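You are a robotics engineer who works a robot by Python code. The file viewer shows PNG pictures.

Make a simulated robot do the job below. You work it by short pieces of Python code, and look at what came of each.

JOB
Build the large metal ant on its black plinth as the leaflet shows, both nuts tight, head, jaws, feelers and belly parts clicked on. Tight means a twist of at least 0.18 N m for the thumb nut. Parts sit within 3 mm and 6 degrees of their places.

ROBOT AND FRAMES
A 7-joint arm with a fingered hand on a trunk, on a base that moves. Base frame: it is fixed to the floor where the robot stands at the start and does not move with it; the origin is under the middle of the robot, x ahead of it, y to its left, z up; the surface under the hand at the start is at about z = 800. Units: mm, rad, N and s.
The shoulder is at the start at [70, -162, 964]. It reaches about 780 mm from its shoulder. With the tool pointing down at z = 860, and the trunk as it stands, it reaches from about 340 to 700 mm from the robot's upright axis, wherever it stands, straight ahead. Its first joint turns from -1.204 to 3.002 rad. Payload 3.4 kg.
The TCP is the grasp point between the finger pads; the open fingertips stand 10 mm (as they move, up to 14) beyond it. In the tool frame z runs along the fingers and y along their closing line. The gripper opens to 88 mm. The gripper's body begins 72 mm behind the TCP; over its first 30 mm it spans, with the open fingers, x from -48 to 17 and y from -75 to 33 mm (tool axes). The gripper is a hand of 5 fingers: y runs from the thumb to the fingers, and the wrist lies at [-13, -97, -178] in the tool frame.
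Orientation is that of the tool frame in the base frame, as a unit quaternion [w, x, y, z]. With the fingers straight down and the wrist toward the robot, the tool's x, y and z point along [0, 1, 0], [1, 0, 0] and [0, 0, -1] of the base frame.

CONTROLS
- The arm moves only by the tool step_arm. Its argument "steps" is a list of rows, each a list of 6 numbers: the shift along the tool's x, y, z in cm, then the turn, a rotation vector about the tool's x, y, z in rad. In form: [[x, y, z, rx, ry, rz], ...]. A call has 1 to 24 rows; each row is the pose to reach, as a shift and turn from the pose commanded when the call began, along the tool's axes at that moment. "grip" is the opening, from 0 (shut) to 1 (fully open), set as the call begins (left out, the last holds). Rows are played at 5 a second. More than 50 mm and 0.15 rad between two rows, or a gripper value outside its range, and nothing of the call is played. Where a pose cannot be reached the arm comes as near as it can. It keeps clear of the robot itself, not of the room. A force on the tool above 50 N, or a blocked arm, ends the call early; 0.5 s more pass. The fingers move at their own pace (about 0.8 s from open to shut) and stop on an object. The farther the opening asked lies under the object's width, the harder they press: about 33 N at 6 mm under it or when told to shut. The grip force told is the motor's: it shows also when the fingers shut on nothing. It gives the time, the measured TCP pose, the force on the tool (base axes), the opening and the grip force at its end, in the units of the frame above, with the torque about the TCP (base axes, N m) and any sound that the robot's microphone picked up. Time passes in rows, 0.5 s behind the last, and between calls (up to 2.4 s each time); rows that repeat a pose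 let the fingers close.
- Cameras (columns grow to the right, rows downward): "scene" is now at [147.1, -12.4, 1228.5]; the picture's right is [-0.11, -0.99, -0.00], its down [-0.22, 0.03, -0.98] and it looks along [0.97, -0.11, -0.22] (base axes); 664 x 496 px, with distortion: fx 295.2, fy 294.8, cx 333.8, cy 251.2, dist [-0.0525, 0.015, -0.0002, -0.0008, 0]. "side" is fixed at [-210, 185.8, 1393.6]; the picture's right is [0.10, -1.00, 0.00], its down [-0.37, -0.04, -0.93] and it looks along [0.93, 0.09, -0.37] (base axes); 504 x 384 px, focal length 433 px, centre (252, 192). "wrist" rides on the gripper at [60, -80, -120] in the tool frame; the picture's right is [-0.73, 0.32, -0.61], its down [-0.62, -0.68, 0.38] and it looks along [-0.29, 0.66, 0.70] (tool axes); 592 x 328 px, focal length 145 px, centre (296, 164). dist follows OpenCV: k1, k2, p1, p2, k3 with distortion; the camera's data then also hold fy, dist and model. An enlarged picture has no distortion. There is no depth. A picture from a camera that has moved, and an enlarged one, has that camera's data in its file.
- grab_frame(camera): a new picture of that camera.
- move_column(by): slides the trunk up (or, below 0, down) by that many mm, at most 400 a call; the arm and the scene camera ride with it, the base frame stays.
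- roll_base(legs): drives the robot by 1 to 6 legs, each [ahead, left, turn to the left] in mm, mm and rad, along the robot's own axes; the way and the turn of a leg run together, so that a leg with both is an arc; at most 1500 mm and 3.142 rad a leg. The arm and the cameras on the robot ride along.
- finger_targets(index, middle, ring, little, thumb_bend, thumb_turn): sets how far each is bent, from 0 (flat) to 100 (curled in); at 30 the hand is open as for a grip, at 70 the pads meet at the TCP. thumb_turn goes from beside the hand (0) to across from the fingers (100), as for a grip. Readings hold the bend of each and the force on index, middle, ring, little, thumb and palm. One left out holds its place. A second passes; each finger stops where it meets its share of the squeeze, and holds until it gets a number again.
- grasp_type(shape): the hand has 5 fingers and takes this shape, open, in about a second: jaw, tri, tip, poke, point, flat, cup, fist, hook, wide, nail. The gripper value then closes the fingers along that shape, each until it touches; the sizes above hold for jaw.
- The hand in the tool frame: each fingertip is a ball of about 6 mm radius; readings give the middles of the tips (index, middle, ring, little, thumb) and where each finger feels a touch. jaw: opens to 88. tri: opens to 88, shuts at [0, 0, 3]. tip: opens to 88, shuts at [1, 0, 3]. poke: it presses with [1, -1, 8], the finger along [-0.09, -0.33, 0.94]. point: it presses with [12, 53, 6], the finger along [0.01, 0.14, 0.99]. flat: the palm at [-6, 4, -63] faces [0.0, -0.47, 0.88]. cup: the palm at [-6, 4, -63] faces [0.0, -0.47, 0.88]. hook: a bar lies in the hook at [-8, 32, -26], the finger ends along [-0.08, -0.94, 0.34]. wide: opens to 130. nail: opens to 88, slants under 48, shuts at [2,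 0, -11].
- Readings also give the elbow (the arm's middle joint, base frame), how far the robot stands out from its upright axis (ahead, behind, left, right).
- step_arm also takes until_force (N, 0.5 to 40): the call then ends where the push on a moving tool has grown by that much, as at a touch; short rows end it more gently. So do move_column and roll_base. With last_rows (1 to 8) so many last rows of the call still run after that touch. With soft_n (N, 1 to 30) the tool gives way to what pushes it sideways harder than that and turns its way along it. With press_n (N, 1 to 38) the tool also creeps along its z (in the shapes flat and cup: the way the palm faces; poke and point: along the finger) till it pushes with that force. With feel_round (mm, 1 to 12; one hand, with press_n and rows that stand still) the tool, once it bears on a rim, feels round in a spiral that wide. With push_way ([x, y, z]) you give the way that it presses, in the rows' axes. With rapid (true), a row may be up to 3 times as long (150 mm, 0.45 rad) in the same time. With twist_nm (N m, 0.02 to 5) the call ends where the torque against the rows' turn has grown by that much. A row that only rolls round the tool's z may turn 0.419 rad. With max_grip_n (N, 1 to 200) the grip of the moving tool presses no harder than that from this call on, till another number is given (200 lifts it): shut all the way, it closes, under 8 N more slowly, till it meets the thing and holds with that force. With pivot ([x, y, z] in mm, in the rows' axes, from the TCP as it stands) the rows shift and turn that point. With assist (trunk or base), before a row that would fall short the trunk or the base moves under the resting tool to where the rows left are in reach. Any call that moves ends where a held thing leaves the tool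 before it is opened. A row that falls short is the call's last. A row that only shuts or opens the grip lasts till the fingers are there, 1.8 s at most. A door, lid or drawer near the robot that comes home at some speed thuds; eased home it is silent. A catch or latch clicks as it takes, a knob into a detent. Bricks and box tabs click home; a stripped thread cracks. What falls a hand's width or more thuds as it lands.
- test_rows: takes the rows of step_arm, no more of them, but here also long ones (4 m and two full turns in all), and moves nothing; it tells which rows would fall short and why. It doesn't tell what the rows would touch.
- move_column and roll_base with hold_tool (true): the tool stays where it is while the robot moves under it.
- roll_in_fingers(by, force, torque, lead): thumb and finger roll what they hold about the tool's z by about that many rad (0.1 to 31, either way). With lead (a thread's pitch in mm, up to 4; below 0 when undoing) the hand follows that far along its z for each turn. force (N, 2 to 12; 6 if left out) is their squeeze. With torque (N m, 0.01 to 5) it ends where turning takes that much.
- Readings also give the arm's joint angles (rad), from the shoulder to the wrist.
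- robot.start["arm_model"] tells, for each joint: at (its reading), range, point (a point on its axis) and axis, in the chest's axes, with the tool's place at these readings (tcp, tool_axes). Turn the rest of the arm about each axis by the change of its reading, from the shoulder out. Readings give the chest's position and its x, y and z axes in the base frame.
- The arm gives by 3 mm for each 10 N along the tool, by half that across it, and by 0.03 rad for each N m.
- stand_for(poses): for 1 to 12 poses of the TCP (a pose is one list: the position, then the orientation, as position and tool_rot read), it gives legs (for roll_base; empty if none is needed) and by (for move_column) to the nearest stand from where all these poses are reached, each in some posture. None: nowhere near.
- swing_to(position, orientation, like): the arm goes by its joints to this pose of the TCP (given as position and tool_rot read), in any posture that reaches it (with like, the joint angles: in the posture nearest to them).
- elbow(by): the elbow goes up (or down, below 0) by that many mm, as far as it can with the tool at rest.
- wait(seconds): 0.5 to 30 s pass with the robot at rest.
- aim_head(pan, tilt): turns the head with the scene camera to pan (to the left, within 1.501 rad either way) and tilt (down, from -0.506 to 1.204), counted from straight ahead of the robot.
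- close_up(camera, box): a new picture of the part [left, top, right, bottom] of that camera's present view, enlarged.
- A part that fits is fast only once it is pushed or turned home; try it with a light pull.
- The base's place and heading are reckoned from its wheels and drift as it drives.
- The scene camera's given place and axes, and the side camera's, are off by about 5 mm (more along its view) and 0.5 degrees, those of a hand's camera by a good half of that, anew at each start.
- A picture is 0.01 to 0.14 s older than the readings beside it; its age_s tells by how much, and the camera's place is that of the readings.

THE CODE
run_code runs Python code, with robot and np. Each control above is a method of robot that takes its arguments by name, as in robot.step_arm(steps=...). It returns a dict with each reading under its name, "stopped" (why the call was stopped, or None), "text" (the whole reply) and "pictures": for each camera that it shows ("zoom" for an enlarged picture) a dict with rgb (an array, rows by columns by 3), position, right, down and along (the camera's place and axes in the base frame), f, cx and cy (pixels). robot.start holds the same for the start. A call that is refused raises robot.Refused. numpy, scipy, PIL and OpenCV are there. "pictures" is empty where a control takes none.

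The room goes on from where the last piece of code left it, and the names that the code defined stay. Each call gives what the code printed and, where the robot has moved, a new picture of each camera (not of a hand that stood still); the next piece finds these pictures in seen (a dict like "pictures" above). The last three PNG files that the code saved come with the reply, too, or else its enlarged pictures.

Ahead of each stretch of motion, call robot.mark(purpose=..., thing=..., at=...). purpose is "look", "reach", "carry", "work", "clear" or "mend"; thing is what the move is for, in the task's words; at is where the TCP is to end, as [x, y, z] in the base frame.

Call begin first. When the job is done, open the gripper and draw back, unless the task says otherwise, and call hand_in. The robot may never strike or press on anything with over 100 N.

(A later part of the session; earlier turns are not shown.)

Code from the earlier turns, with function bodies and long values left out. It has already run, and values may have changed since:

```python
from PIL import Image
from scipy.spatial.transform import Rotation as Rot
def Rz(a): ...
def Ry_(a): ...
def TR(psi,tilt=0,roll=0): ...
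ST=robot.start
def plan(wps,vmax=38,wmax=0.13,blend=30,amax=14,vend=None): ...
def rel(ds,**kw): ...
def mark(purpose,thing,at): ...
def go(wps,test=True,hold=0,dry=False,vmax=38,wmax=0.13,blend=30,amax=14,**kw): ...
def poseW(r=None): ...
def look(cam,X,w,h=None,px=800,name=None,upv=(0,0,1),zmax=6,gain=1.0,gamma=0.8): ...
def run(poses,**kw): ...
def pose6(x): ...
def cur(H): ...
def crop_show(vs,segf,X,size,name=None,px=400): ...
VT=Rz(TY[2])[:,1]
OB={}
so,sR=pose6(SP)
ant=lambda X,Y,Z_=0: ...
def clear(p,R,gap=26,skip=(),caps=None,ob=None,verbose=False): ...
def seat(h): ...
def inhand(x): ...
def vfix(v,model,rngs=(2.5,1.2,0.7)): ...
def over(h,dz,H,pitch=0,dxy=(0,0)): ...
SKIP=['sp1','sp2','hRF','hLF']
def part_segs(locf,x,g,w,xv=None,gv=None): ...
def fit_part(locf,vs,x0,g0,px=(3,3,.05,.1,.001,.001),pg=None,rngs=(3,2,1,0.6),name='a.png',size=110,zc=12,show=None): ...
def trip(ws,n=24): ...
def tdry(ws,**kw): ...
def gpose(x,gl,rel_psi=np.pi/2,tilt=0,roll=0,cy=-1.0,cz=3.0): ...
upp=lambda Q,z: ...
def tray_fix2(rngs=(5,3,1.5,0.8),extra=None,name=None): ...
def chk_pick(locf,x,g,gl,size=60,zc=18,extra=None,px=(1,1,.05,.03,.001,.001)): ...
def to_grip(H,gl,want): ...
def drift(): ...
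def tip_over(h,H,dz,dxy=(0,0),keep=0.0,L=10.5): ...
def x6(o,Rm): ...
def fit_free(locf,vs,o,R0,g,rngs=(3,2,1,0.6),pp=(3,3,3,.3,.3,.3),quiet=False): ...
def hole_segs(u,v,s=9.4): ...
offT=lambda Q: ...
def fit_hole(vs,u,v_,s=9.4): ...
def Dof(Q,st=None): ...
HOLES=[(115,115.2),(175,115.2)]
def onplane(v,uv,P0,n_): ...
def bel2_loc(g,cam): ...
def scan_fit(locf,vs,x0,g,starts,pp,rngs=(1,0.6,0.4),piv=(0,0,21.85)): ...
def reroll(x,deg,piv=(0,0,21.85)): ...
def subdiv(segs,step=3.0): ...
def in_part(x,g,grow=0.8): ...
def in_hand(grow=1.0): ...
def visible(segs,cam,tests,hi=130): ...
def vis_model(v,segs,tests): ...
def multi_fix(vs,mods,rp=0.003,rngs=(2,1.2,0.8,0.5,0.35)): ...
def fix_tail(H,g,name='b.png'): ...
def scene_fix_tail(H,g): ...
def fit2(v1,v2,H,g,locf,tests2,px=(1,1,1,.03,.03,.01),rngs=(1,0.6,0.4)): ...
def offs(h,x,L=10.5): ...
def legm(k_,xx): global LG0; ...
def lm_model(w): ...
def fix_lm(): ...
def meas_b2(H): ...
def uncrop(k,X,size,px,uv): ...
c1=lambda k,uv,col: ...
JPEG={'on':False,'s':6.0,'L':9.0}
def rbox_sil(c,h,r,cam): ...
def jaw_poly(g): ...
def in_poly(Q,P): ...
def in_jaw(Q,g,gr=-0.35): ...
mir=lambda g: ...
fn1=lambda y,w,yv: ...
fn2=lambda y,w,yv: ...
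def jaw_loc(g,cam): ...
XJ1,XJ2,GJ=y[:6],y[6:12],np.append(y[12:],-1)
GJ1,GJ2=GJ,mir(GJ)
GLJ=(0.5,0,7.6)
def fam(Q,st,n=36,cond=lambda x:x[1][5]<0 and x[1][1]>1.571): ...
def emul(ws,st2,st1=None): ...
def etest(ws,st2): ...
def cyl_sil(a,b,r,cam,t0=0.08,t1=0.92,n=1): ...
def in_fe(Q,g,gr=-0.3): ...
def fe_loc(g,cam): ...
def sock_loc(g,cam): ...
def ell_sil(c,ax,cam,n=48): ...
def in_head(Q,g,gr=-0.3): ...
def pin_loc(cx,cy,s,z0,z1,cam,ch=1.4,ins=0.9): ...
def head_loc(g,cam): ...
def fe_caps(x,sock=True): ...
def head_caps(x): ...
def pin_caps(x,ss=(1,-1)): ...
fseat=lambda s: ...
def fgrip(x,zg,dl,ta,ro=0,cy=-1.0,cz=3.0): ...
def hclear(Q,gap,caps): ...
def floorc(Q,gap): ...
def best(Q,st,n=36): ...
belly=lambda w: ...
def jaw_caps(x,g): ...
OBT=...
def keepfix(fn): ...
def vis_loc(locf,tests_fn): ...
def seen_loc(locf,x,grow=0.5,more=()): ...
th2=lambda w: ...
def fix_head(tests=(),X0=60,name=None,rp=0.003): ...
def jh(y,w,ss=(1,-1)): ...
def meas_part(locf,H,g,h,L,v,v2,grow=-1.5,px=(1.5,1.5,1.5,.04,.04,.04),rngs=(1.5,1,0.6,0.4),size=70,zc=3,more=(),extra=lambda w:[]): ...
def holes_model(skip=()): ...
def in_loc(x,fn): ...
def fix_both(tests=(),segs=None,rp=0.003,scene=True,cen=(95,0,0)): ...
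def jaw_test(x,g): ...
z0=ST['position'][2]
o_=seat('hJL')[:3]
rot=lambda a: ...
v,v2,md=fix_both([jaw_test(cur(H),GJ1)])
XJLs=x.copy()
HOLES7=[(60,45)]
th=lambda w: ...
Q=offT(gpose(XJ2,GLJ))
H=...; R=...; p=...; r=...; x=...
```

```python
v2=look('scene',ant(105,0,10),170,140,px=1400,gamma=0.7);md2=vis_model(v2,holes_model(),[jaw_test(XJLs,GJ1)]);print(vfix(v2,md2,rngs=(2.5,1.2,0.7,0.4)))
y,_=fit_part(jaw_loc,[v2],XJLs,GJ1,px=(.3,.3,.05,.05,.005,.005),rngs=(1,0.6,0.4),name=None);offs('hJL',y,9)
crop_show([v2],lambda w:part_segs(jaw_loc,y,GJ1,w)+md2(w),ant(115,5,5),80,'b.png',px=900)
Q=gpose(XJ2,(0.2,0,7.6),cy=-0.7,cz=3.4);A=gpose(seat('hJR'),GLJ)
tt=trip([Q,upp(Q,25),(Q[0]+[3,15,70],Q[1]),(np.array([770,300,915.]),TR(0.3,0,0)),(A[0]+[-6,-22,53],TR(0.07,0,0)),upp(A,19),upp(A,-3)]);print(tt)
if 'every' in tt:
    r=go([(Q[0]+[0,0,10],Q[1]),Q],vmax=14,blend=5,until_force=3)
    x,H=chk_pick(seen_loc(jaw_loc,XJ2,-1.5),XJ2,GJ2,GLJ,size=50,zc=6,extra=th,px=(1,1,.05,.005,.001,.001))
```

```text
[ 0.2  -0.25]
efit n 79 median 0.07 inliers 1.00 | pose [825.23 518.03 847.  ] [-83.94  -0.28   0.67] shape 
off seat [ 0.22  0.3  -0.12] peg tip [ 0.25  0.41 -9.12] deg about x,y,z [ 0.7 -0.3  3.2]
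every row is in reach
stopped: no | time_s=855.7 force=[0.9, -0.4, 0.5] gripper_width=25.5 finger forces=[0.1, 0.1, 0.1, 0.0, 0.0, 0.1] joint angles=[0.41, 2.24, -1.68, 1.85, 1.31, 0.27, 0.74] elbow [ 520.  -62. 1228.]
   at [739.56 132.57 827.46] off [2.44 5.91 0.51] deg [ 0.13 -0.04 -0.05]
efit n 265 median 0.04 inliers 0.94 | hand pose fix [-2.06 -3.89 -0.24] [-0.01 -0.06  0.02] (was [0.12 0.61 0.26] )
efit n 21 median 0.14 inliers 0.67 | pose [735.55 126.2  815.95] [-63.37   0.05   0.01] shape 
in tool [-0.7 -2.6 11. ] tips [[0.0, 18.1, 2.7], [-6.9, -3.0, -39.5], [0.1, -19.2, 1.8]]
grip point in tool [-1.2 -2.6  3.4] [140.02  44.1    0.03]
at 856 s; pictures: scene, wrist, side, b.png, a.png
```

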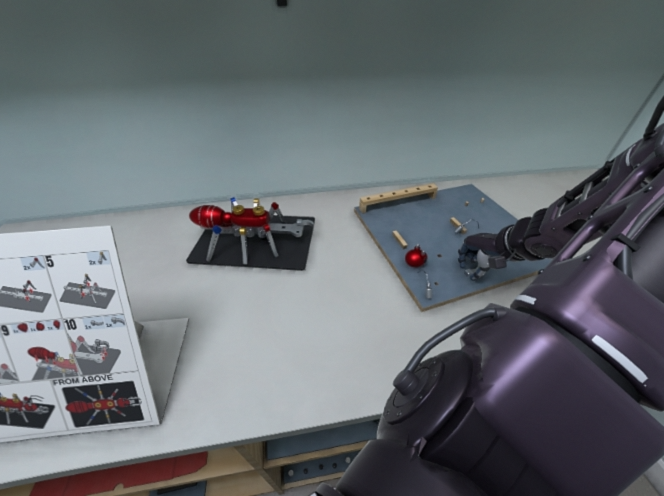

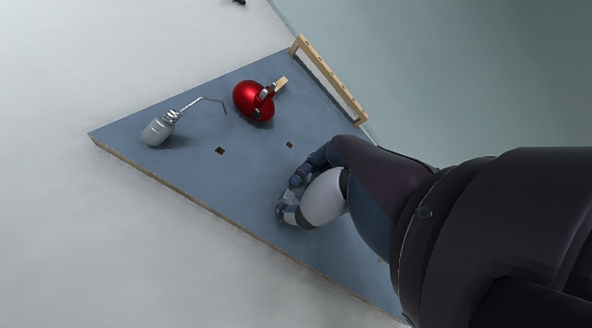

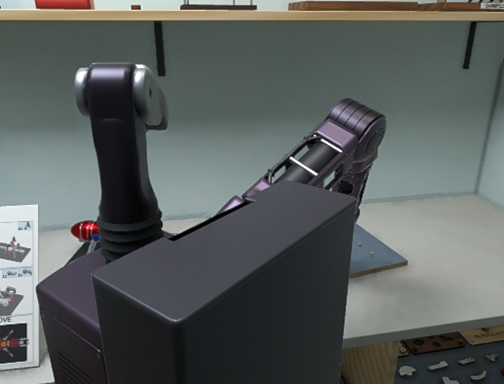

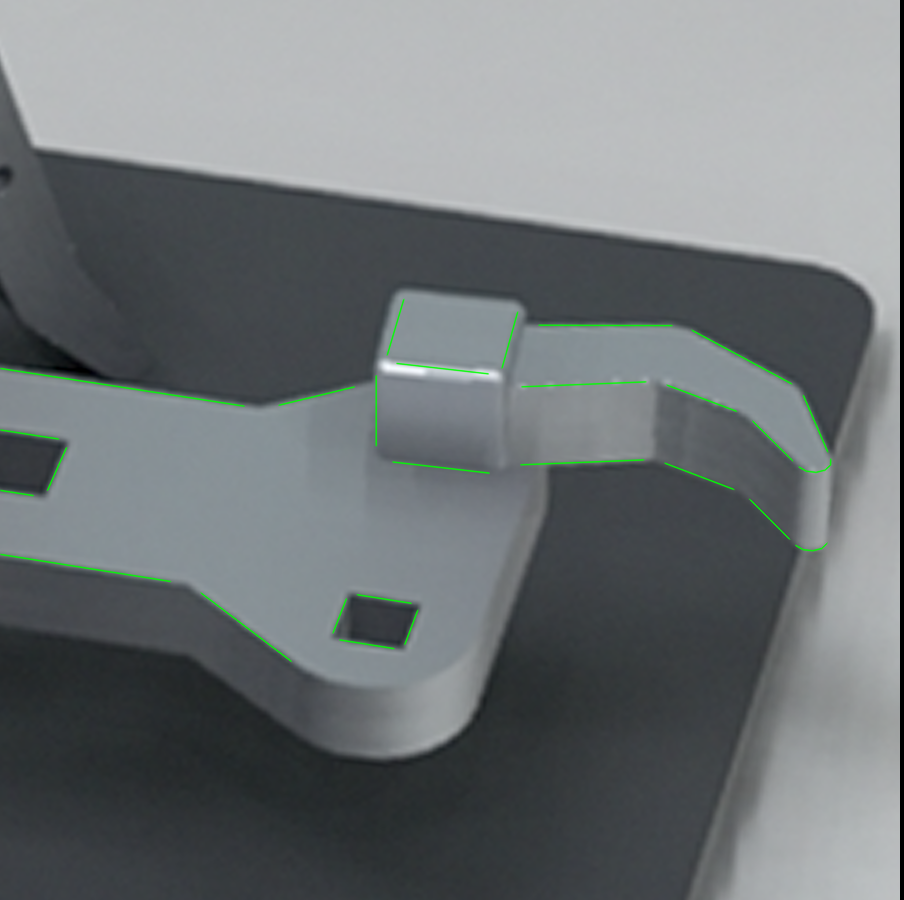

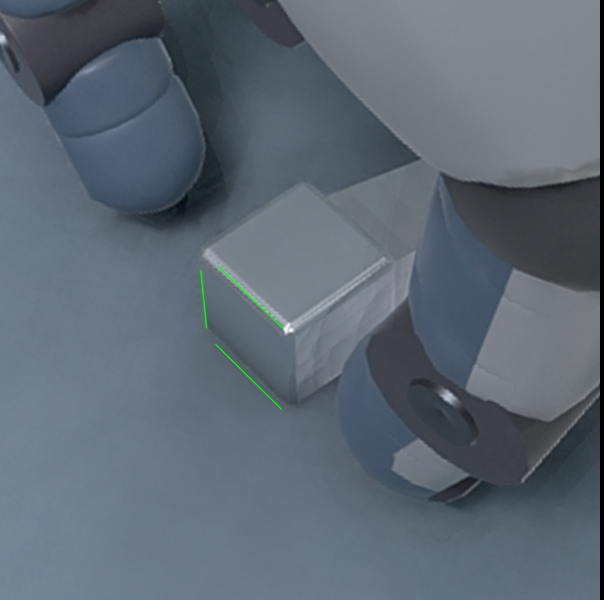

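```python
H=inhand(XJ2);d=to_grip(H,(0,0,7.6),(0.8,-0.6,3.4));print(d,H[0])
r=rel([d,d,d,d],grip=0,max_grip_n=11);print(r['fingertips'])
if min(r['finger forces'][4],r['finger forces'][0])<8: r=rel([[0,0,0]]*2,grip=0,max_grip_n=11);print(r['fingertips'])
tray_fix2(extra=th);H1=inhand(XJ2);print(H1[0])
v1=look('wrist',XJ2[:3]+[0,0,6],70,70,px=900,gamma=0.7);crop_show([v1],lambda w:part_segs(jaw_loc,XJ2,GJ2,w),XJ2[:3]+[0,0,6],50,'a.png',px=800)
```

```text
[-0.23 -1.94 -0.  ] [-0.83 -1.68 11.  ]
stopped: no | time_s=857.0 force=[0.8, 1.0, -0.5] gripper_width=7.7 finger forces=[6.2, 0.1, 0.1, 0.1, 4.5, 0.0] joint angles=[0.41, 2.24, -1.69, 1.85, 1.31, 0.28, 0.74] elbow [ 520.  -62. 1228.]
   > mean force: [0.62, 0.18, 0.39]
   > touch: [[0.9, 5.1, 3.8], -, -, -, [-0.3, -7.1, 2.2]]
   at [739.   131.05 826.58]
[[1.6, 9.9, 4.3], [-6.9, -3.0, -39.5], [-21.1, -6.0, -46.5], [-29.7, -6.9, -52.4], [-0.6, -12.1, 2.0]]
stopped: no | time_s=857.8 force=[2.2, 0.7, -0.5] gripper_width=5.7 finger forces=[11.1, 0.0, 0.1, 0.0, 9.0, 0.0] joint angles=[0.41, 2.24, -1.69, 1.85, 1.31, 0.28, 0.74] elbow [ 520.  -62. 1228.]
   > mean force: [1.8, 0.76, -0.02]
   > touch: [[2.1, 5.3, 3.6], -, -, -, [-0.7, -6.6, 1.4]]
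   at [737.04 127.49 826.76]
[[2.6, 8.0, 3.5], [-7.3, -2.6, -47.1], [-20.3, -5.6, -51.9], [-30.3, -7.3, -56.8], [0.0, -10.7, 2.4]]
efit n 264 median 0.04 inliers 0.94 | hand pose fix [-2.04 -4.99 -0.27] [-0.07 -0.02  0.04] (was [ 0.34 -0.3  -0.45] )
[ 0.43 -0.59 10.78]
at 858 s; pictures: scene, wrist, side, a.png
```

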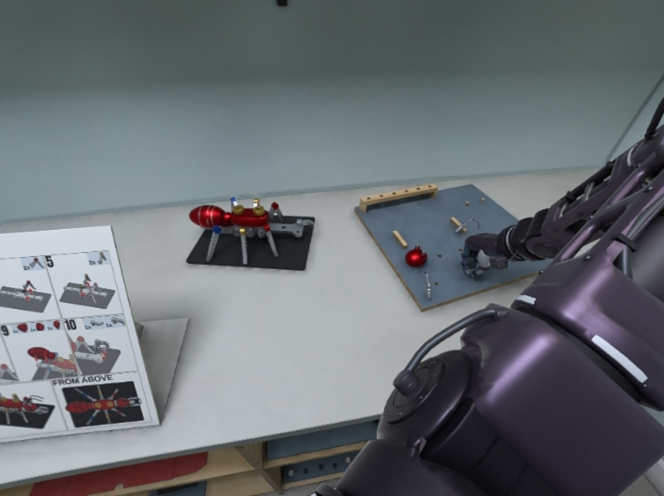

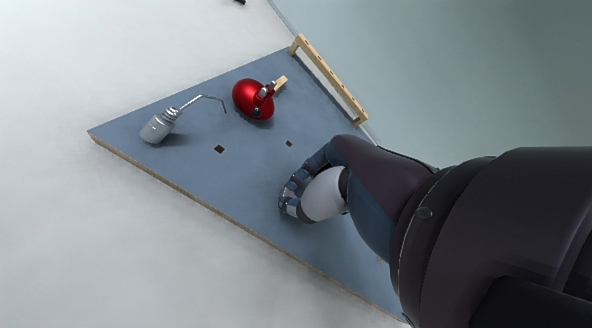

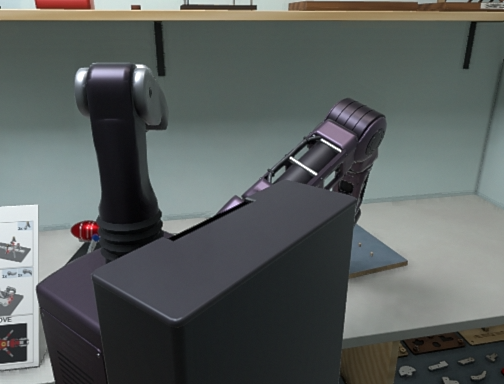

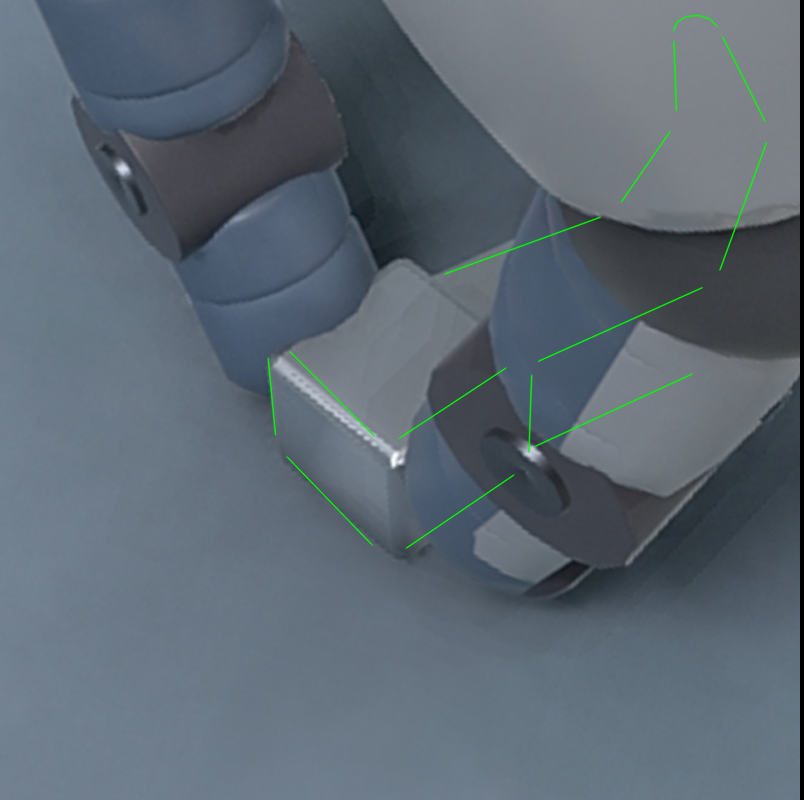

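```python
mark('carry','second jaw',over('hJR',0,H1)[0])
r=rel([[0,0,z] for z in (2,6,13,22,30,30)]);print(r['fingertips'])
HOLES7.append((140,45));tray_fix2(extra=th);x=cur(H1);JPEG['on']=True
v1=look('wrist',x[:3]+[0,0,0],80,80,px=900,gamma=0.7);v2=look('scene',x[:3],200,160,px=1400,gamma=0.7)
print(vfix(v2,lambda w:hole_segs(140,45,7.35)+hole_segs(115,115.2,9.3)+hole_segs(60,45,7.35),rngs=(6,4,2.5,1.2,0.7)))
a=crop_show([v1,v2],lambda w:[],x[:3]+[0,0,0],60,px=900);Image.fromarray(a).save('a.png')
crop_show([v1,v2],lambda w:part_segs(jaw_loc,x,GJ2,w)+th(w),x[:3]+[0,0,-5],70,'b.png',px=900)
```

```text
stopped: no | time_s=859.2 force=[0.0, -0.3, -1.0] gripper_width=5.6 finger forces=[10.8, 0.0, 0.0, 0.0, 10.9, 0.0] joint angles=[0.3, 2.32, -1.64, 1.87, 1.24, 0.34, 0.86] elbow [ 520.  -44. 1254.]
   > touch: [[2.0, 6.0, 3.9], -, -, -, [0.8, -7.8, 1.9]]
   at [738.21 130.77 855.84]
[[2.6, 8.0, 3.5], [-7.4, -1.4, -49.1], [-20.2, -3.8, -54.9], [-30.8, -5.4, -58.7], [0.0, -10.7, 2.4]]
efit n 278 median 0.06 inliers 0.95 | hand pose fix [-2.4  -3.93 -0.13] [0.03 0.02 0.02] (was [0.41 0.06 0.34] )
[-0.25  4.1 ]
at 859 s; pictures: scene, wrist, side, a.png, b.png
```

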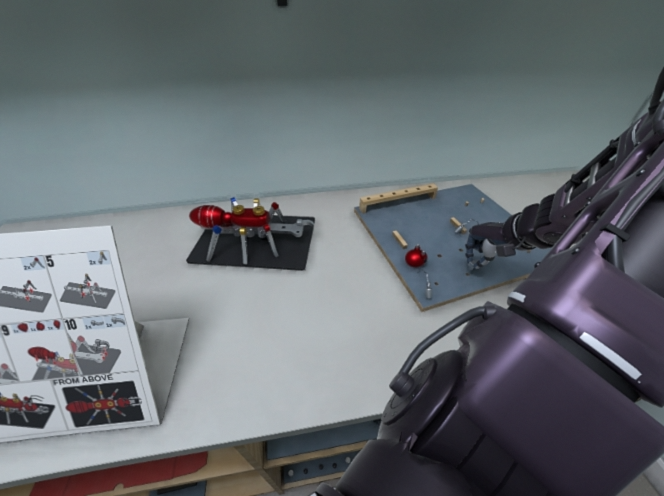

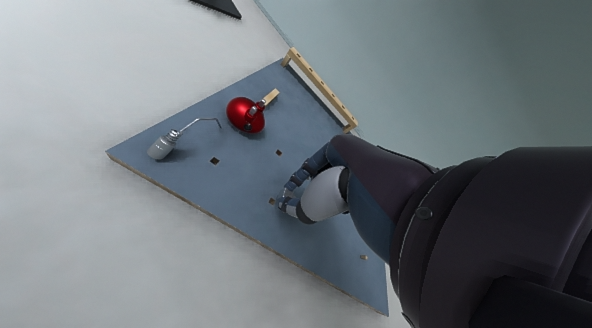

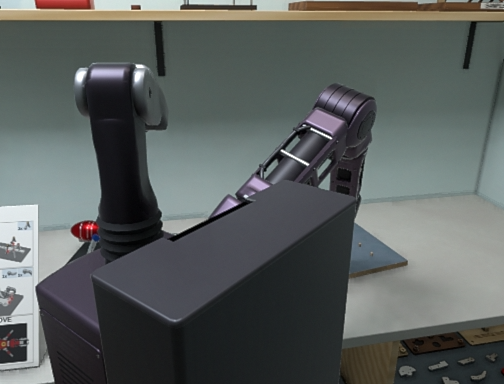

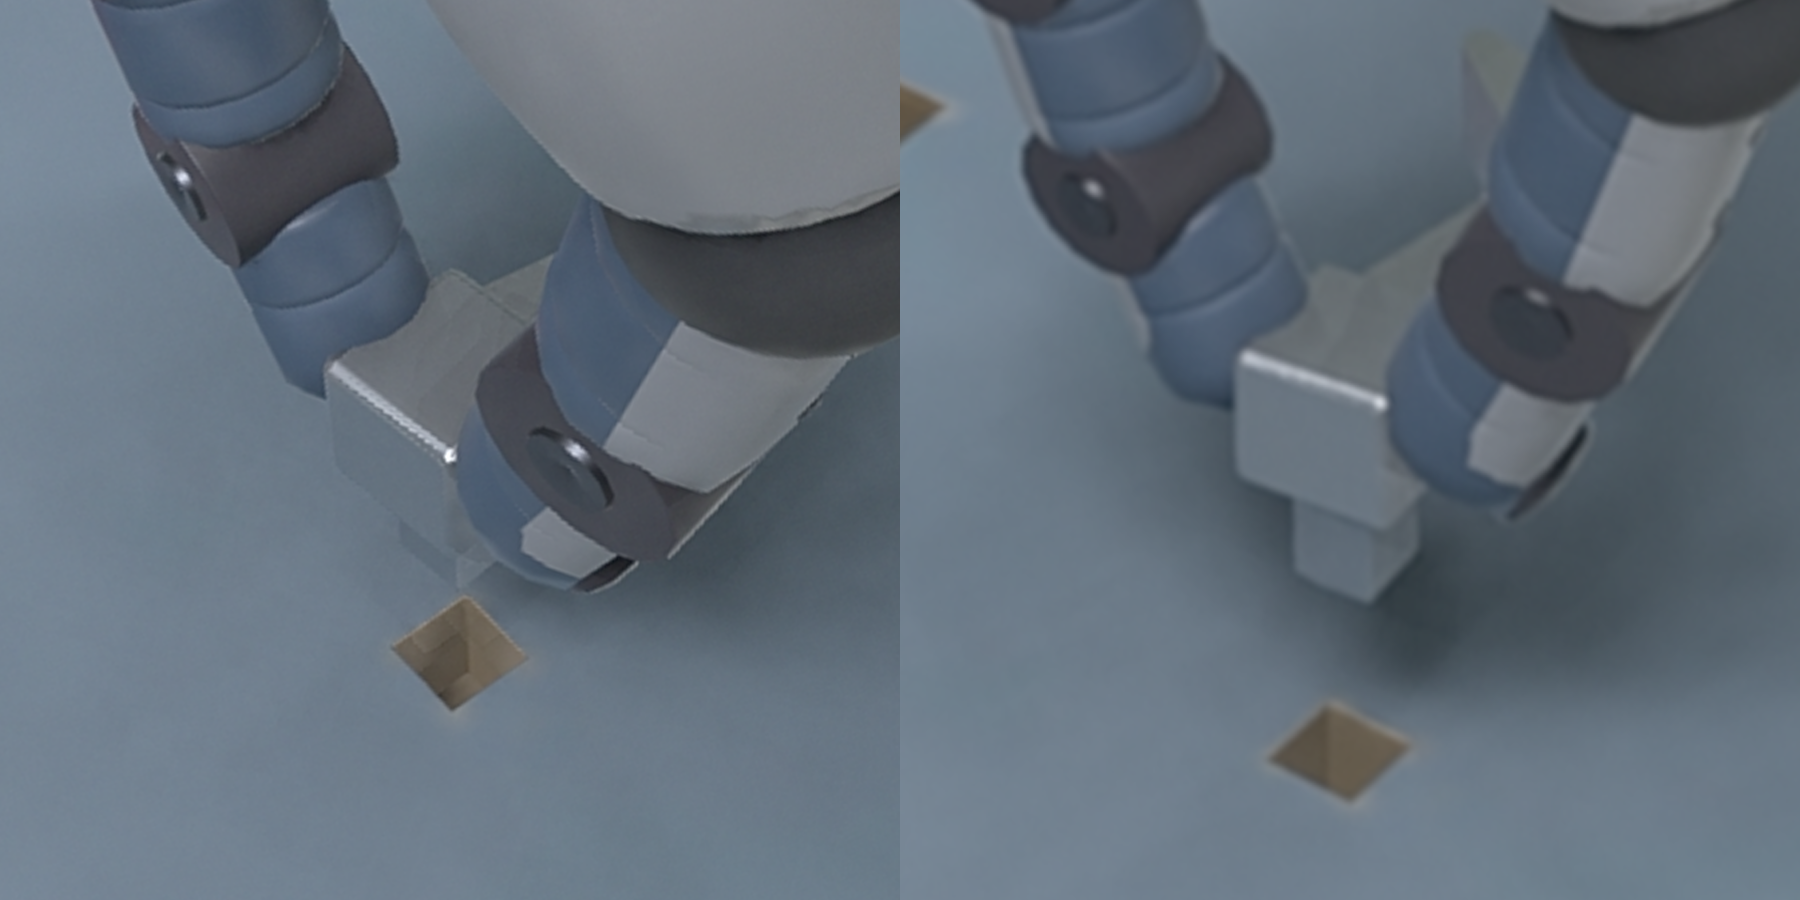

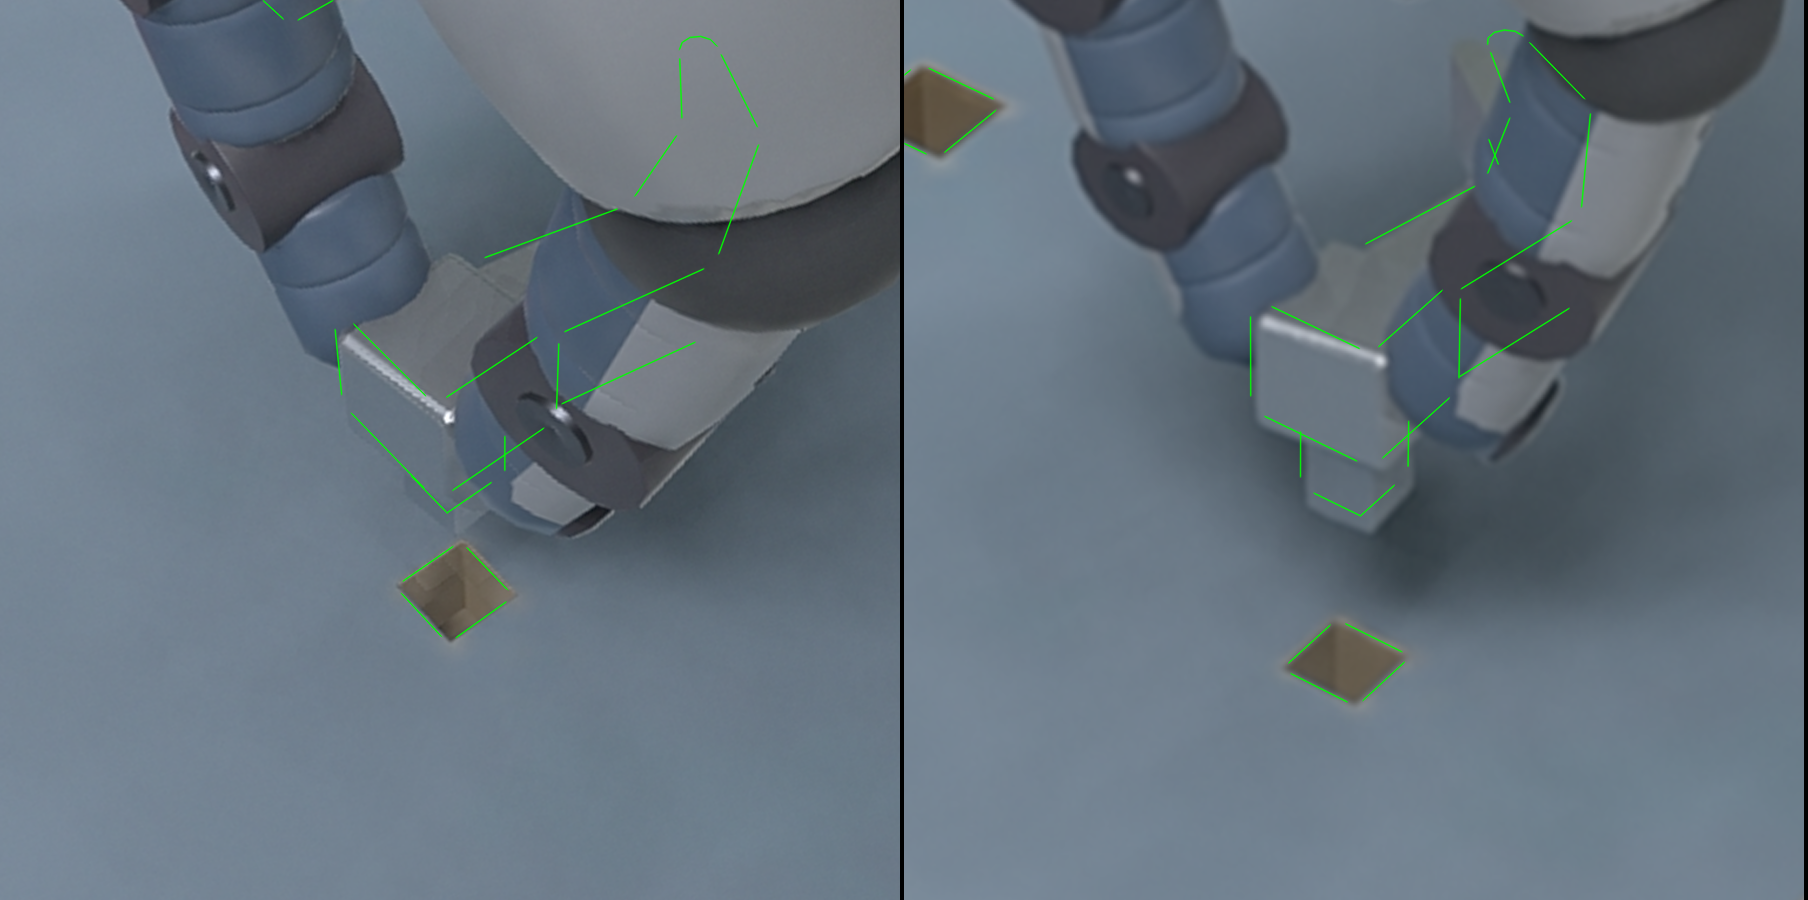

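```python
x0=x.copy();x0[3]+=np.radians(4.5);x0[:3]+=-VT*1.0+[0,0,-0.3];loc=seen_loc(jaw_loc,x0,-1.5)
y,_=fit_part(loc,[v1,v2],x0,GJ2,px=(1,1,1,.04,.03,.03),rngs=(1.0,0.7,0.5,0.35),name='b.png',size=60,zc=0)
H1=inhand(y);print(H1[0]);d=drift();A=over('hJR',20,H1);A=(A[0]+d,A[1]);p,R=poseW()
ws=[(p+[3,14,42],R),(np.array([765,300,915.]),TR(0.3,0,0)),(A[0]+[-6,-22,34],A[1]),A]
print(tdry(ws),d)
r=go(ws,blend=28)
if not r['stopped']:
    JT=[jaw_test(XJLs,GJ1)]
    v,v2,md=fix_both(JT+[jaw_test(cur(H1),GJ2)])
    x,H=meas_part(jaw_loc,H1,GJ2,'hJR',9,v,v2,extra=md,rngs=(1.5,1,0.6,0.4));print(H[0])
```

```text
efit n 45 median 0.04 inliers 1.00 | pose [732.37 127.69 845.52] [-57.     2.38  -2.81] shape 
[ 2.3  -2.41  9.84]
(14, 'every row is in reach') [-2.27 -4.    0.  ]
stopped: no | time_s=863.2 force=[0.4, -0.4, 0.6] gripper_width=5.7 finger forces=[10.2, 0.0, 0.0, 0.1, 10.1, 0.1] joint angles=[-0.84, 2.23, 0.37, 1.69, 1.18, -1.09, 1.87] elbow [ 686.  109. 1186.]
   > touch: [[0.8, 4.6, 3.4], -, -, -, [1.9, -7.8, 2.1]]
   at [797.78 516.78 876.42] off [ 1.38  5.98 -0.74] deg [0.12 0.23 0.5 ]
efit n 105 median 0.02 inliers 1.00 | hand pose fix [-0.02 -0.92 -0.36] [ 0.02  0.07 -0.1 ] (was [-0.06 -0.17 -0.48] )
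scene fix [ 0.19 -0.19]
efit n 36 median 0.11 inliers 1.00 | pose [795.75 517.61 866.28] [-87.5   -0.58   2.57] shape 
off seat [-0.81 -1.16 19.15] peg tip [-0.72 -0.76 10.16] deg about x,y,z [ 2.6 -0.6 -0.3]
[ 1.79 -2.69 10.08]
at 863 s; pictures: scene, wrist, side, b.png, a.png
```

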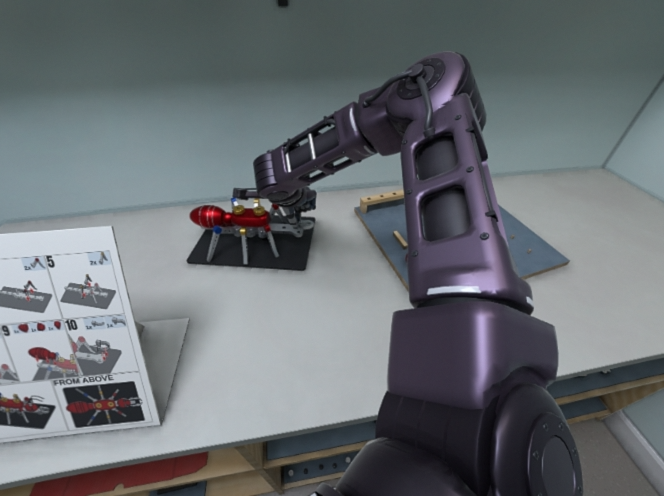

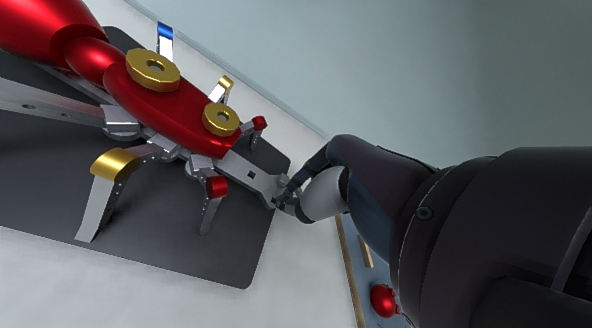

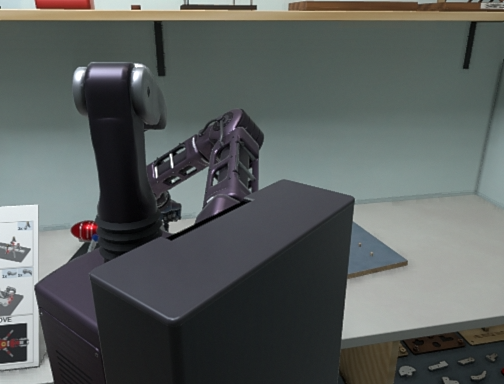

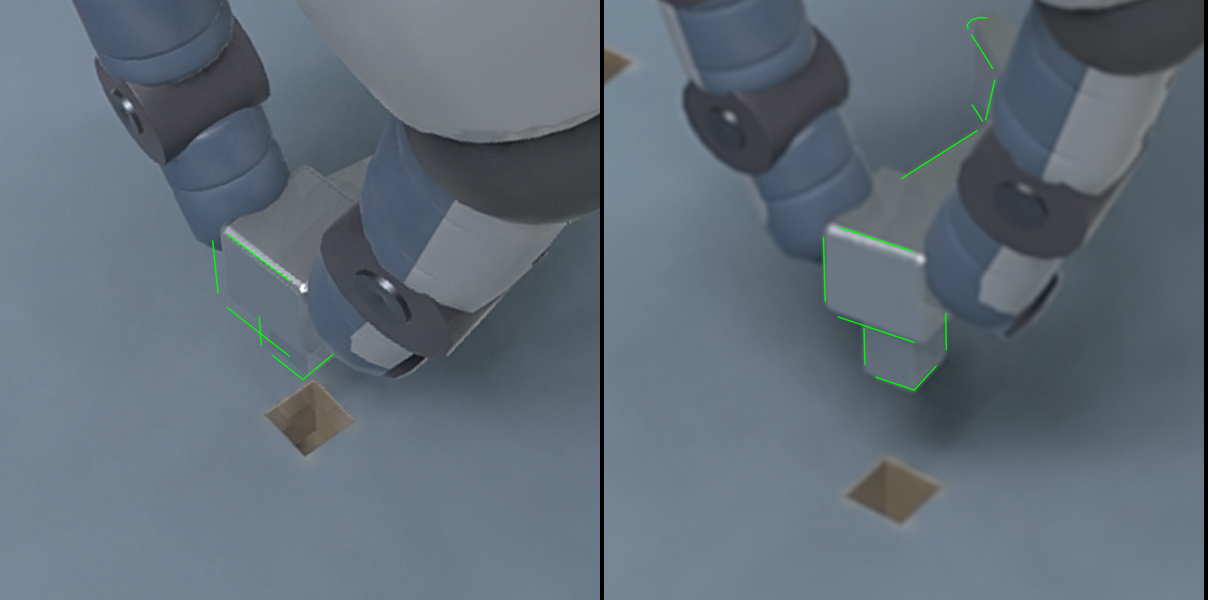

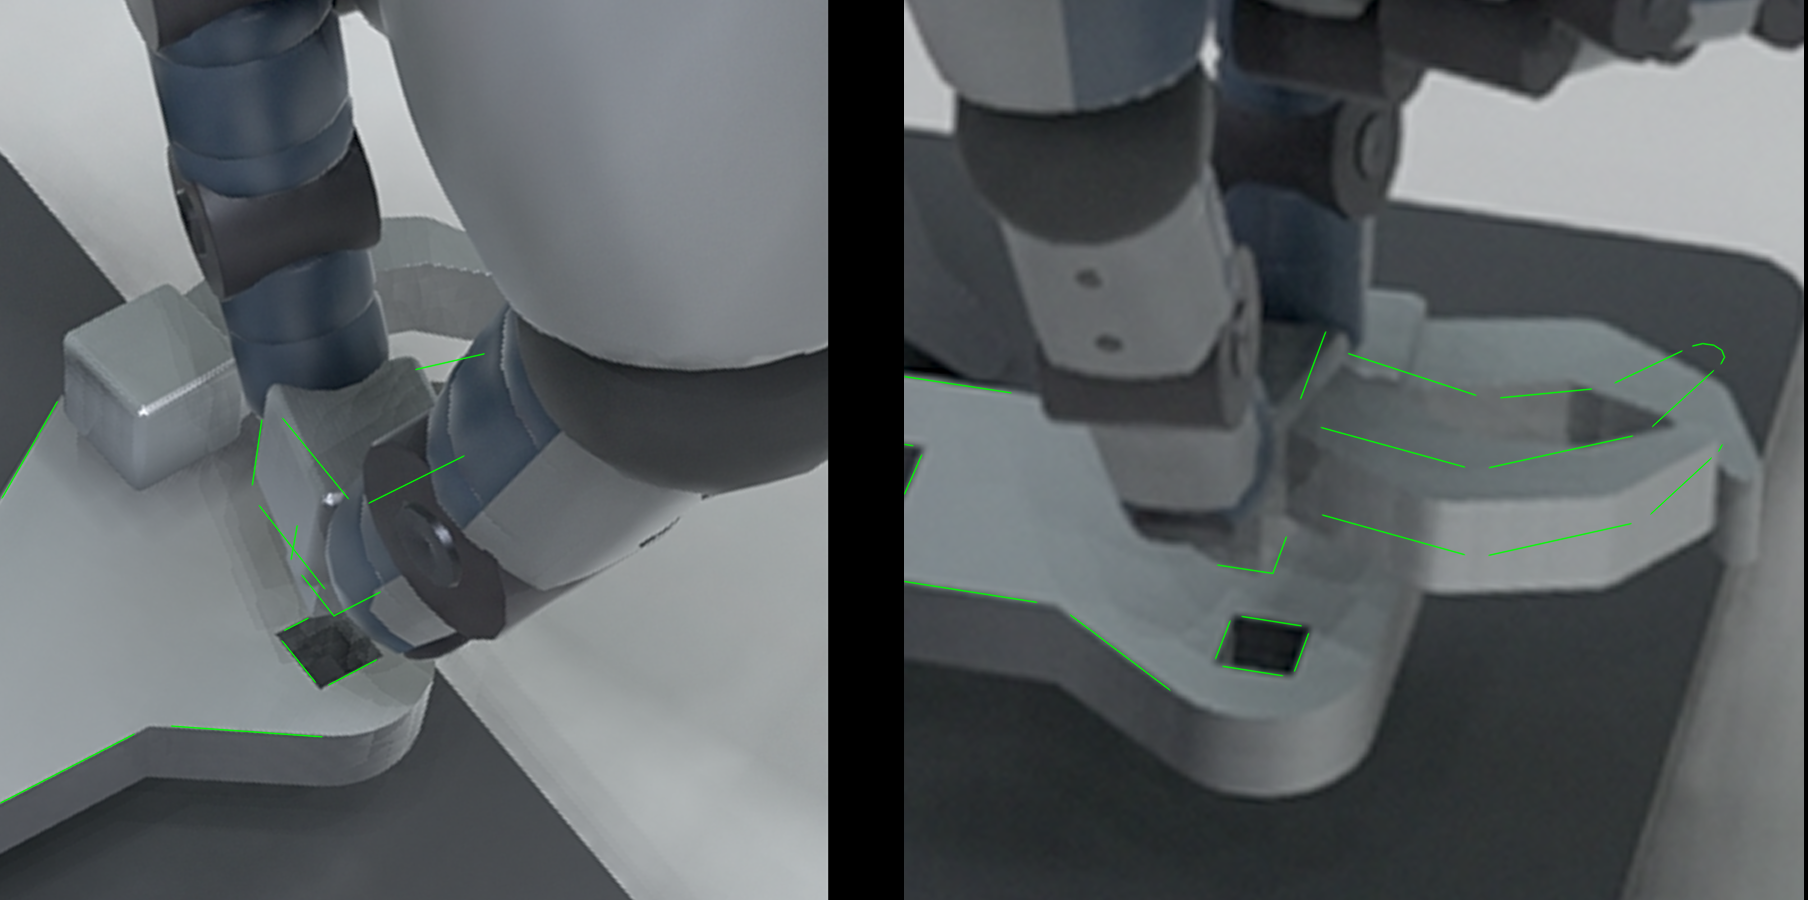

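```python
print(ST['fingertips'],ST['touch'])
x0=cur(H1);o_,R_=pose6(x0);res_=[]
for yw in (-18,-12,-6,0):
    for pt in (0,6,12):
        Rn=R_@Rz(np.radians(yw))@Ry_(np.radians(pt));on=o_+R_@[0,0,8]-Rn@[0,0,8];xx=x6(on,Rn);loc=seen_loc(jaw_loc,xx,-1.5)
        y,sc=fit_free(loc,[v,v2],on,Rn,GJ2,rngs=(2,1.2,0.7,0.4),pp=(1.5,1.5,1.5,.1,.1,.1),quiet=True);res_.append((sc,y));print(yw,pt,sc,end=' ');offs('hJR',y,9)
y=max(res_,key=lambda t:t[0])[1]
x,H=meas_part(jaw_loc,inhand(y),GJ2,'hJR',9,v,v2,extra=md,rngs=(0.7,0.4));print(H[0],np.degrees(Rot.from_matrix(TR(np.pi/2)@H[1]).as_rotvec()))
```

```text
[[1.2, 6.9, 4.1], [-7.4, -1.4, -49.1], [-20.2, -3.8, -54.9], [-30.8, -5.4, -58.7], [3.4, -11.5, 1.6]] [[0.8, 4.6, 3.4], None, None, None, [1.9, -7.8, 2.1]]
-18 0 80 off seat [-1.17 -1.18 19.24] peg tip [-1.27 -1.01 10.24] deg about x,y,z [  1.    0.8 -14.9]
-18 6 79 off seat [-1.17 -1.2  19.24] peg tip [-1.26 -1.02 10.24] deg about x,y,z [  1.    0.7 -14.9]
-18 12 26 off seat [-0.92 -0.26 17.72] peg tip [-1.5  -0.01  8.75] deg about x,y,z [  0.9   3.9 -20.2]
-12 0 79 off seat [-1.17 -1.17 19.23] peg tip [-1.27 -1.   10.23] deg about x,y,z [  1.    0.8 -14.8]
-12 6 79 off seat [-1.18 -1.18 19.24] peg tip [-1.29 -1.   10.24] deg about x,y,z [  1.    0.8 -14.8]
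-12 12 70 off seat [-1.15 -1.12 19.16] peg tip [-1.21 -0.95 10.16] deg about x,y,z [  1.    0.6 -15.1]
-6 0 32 off seat [-1.04 -1.39 19.18] peg tip [-0.81 -0.85 10.2 ] deg about x,y,z [ 3.6 -1.2 -7.1]
-6 6 71 off seat [-1.16 -1.13 19.18] peg tip [-1.23 -0.96 10.18] deg about x,y,z [  1.    0.6 -15. ]
-6 12 56 off seat [-1.21 -1.34 19.35] peg tip [-1.36 -1.18 10.35] deg about x,y,z [  0.9   1.1 -14.4]
0 0 25 off seat [-0.85 -1.19 19.02] peg tip [-0.65 -0.59 10.05] deg about x,y,z [ 3.9 -1.3 -0.5]
0 6 33 off seat [-1.06 -1.36 19.12] peg tip [-0.88 -0.77 10.14] deg about x,y,z [ 3.8 -0.9 -6.7]
0 12 57 off seat [-1.39 -0.82 18.93] peg tip [-1.61 -0.67  9.94] deg about x,y,z [  0.8   1.5 -14. ]
efit n 83 median 0.05 inliers 1.00 | pose [795.72 517.96 866.35] [-102.03    0.89    0.91] shape 
off seat [-1.17 -1.17 19.23] peg tip [-1.27 -1.   10.23] deg about x,y,z [  1.    0.8 -14.9]
[ 2.14 -2.73  9.99] [-2.1   2.53 -8.73]
at 863 s; pictures: a.png
```

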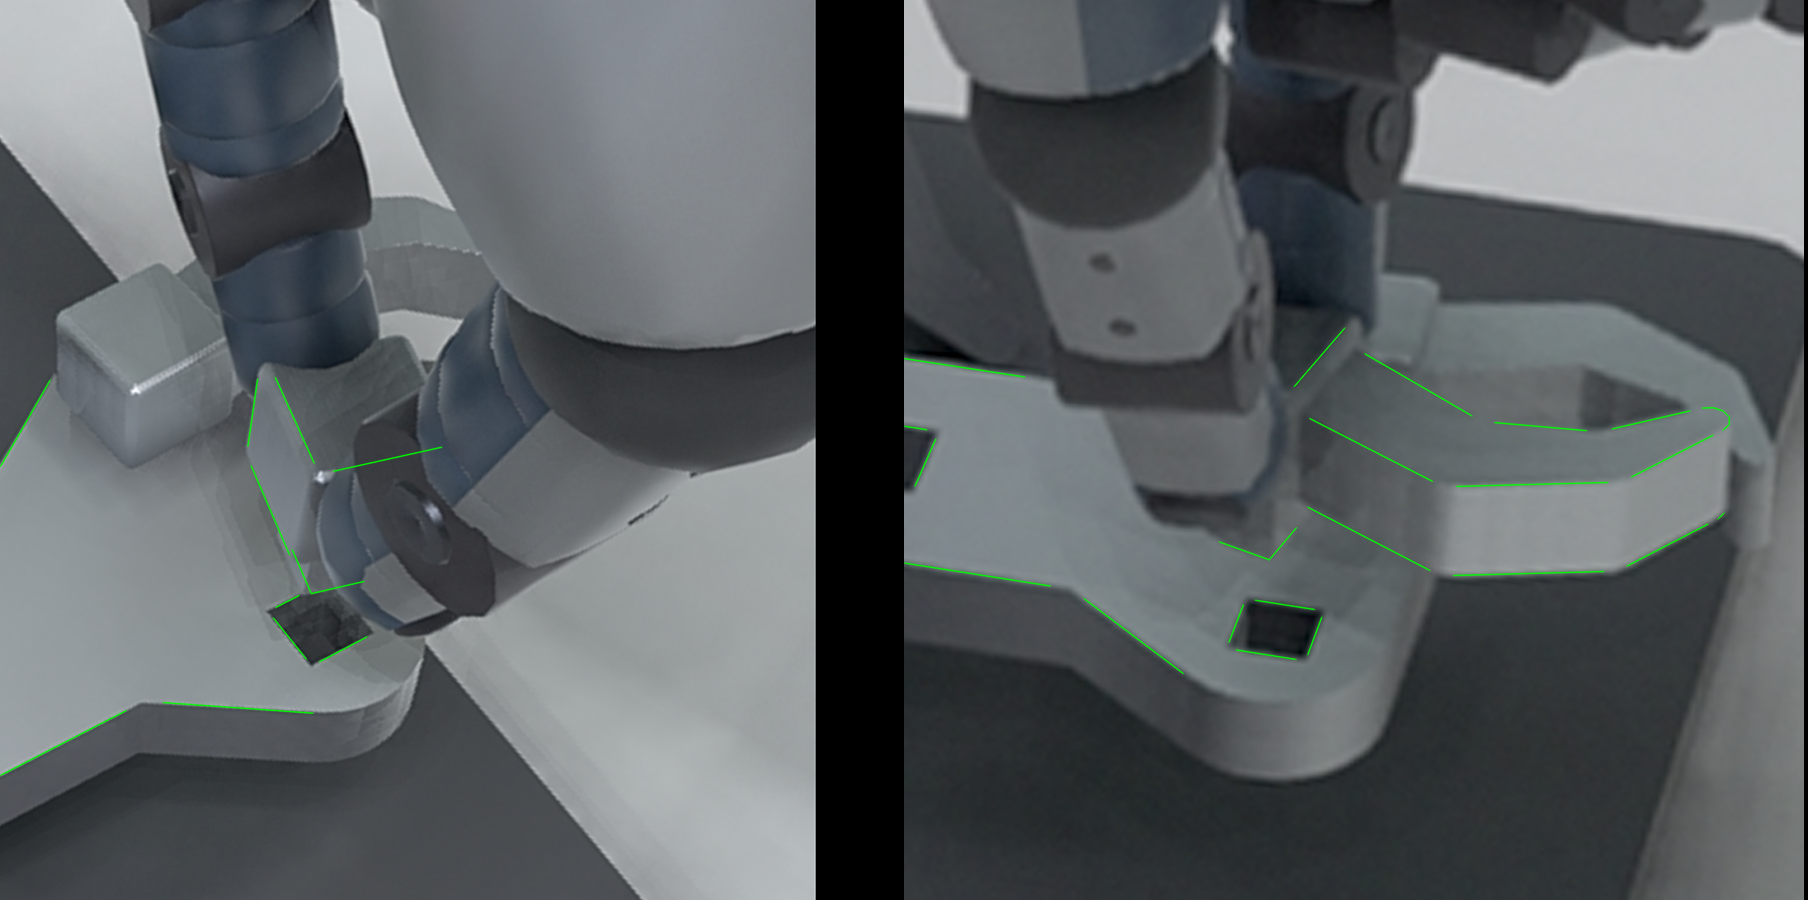

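```python
A=tip_over('hJR',H,11.7,keep=0.0,L=9);p,R=poseW()
print(clear(*tip_over('hJR',H,0,L=9),gap=19,ob={'jawL':OB['jawL']},verbose=True))
r=run(plan([A],vmax=14,wmax=0.1)+[A],until_force=2.5);print(r['fingertips'])
v,v2,md=fix_both(JT+[jaw_test(cur(H),GJ2)])
x,H=meas_part(jaw_loc,H,GJ2,'hJR',9,v,v2,extra=md,rngs=(1.5,1,0.6,0.4),px=(1,1,1,.06,.02,.02),size=60);print(H[0])
```

```text
[(0.9, 'jawL'), (30.0, 'floor')]
stopped: no | time_s=864.4 force=[-0.3, 0.2, -0.3] gripper_width=6.0 finger forces=[10.7, 0.0, 0.1, 0.1, 10.6, 0.0] joint angles=[-0.8, 2.14, 0.33, 1.72, 1.1, -0.94, 1.65] elbow [ 679.   82. 1176.]
   > touch: [[1.1, 3.9, 3.0], -, -, -, [0.3, -6.9, 2.7]]
   at [800.51 515.34 869.43] off [ 0.87 -0.36  0.44] deg [-0.04 -0.23 -0.06]
[[1.2, 6.9, 4.1], [-7.4, -1.4, -49.1], [-20.2, -3.8, -54.9], [-30.8, -5.4, -58.7], [-0.4, -10.6, 2.2]]
efit n 105 median 0.02 inliers 1.00 | hand pose fix [ 0.05 -0.89  0.08] [ 0.01  0.07 -0.06] (was [0.63 0.01 0.23] )
scene fix [ 0.2  -0.29]
efit n 35 median 0.12 inliers 1.00 | pose [798.31 514.25 858.43] [-86.25   0.17  -0.71] shape 
off seat [ 2.67  1.22 11.31] peg tip [2.65 1.11 2.31] deg about x,y,z [-0.7  0.2  0.9]
[ 0.67 -2.04 10.76]
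at 864 s; pictures: scene, wrist, side, a.png
```

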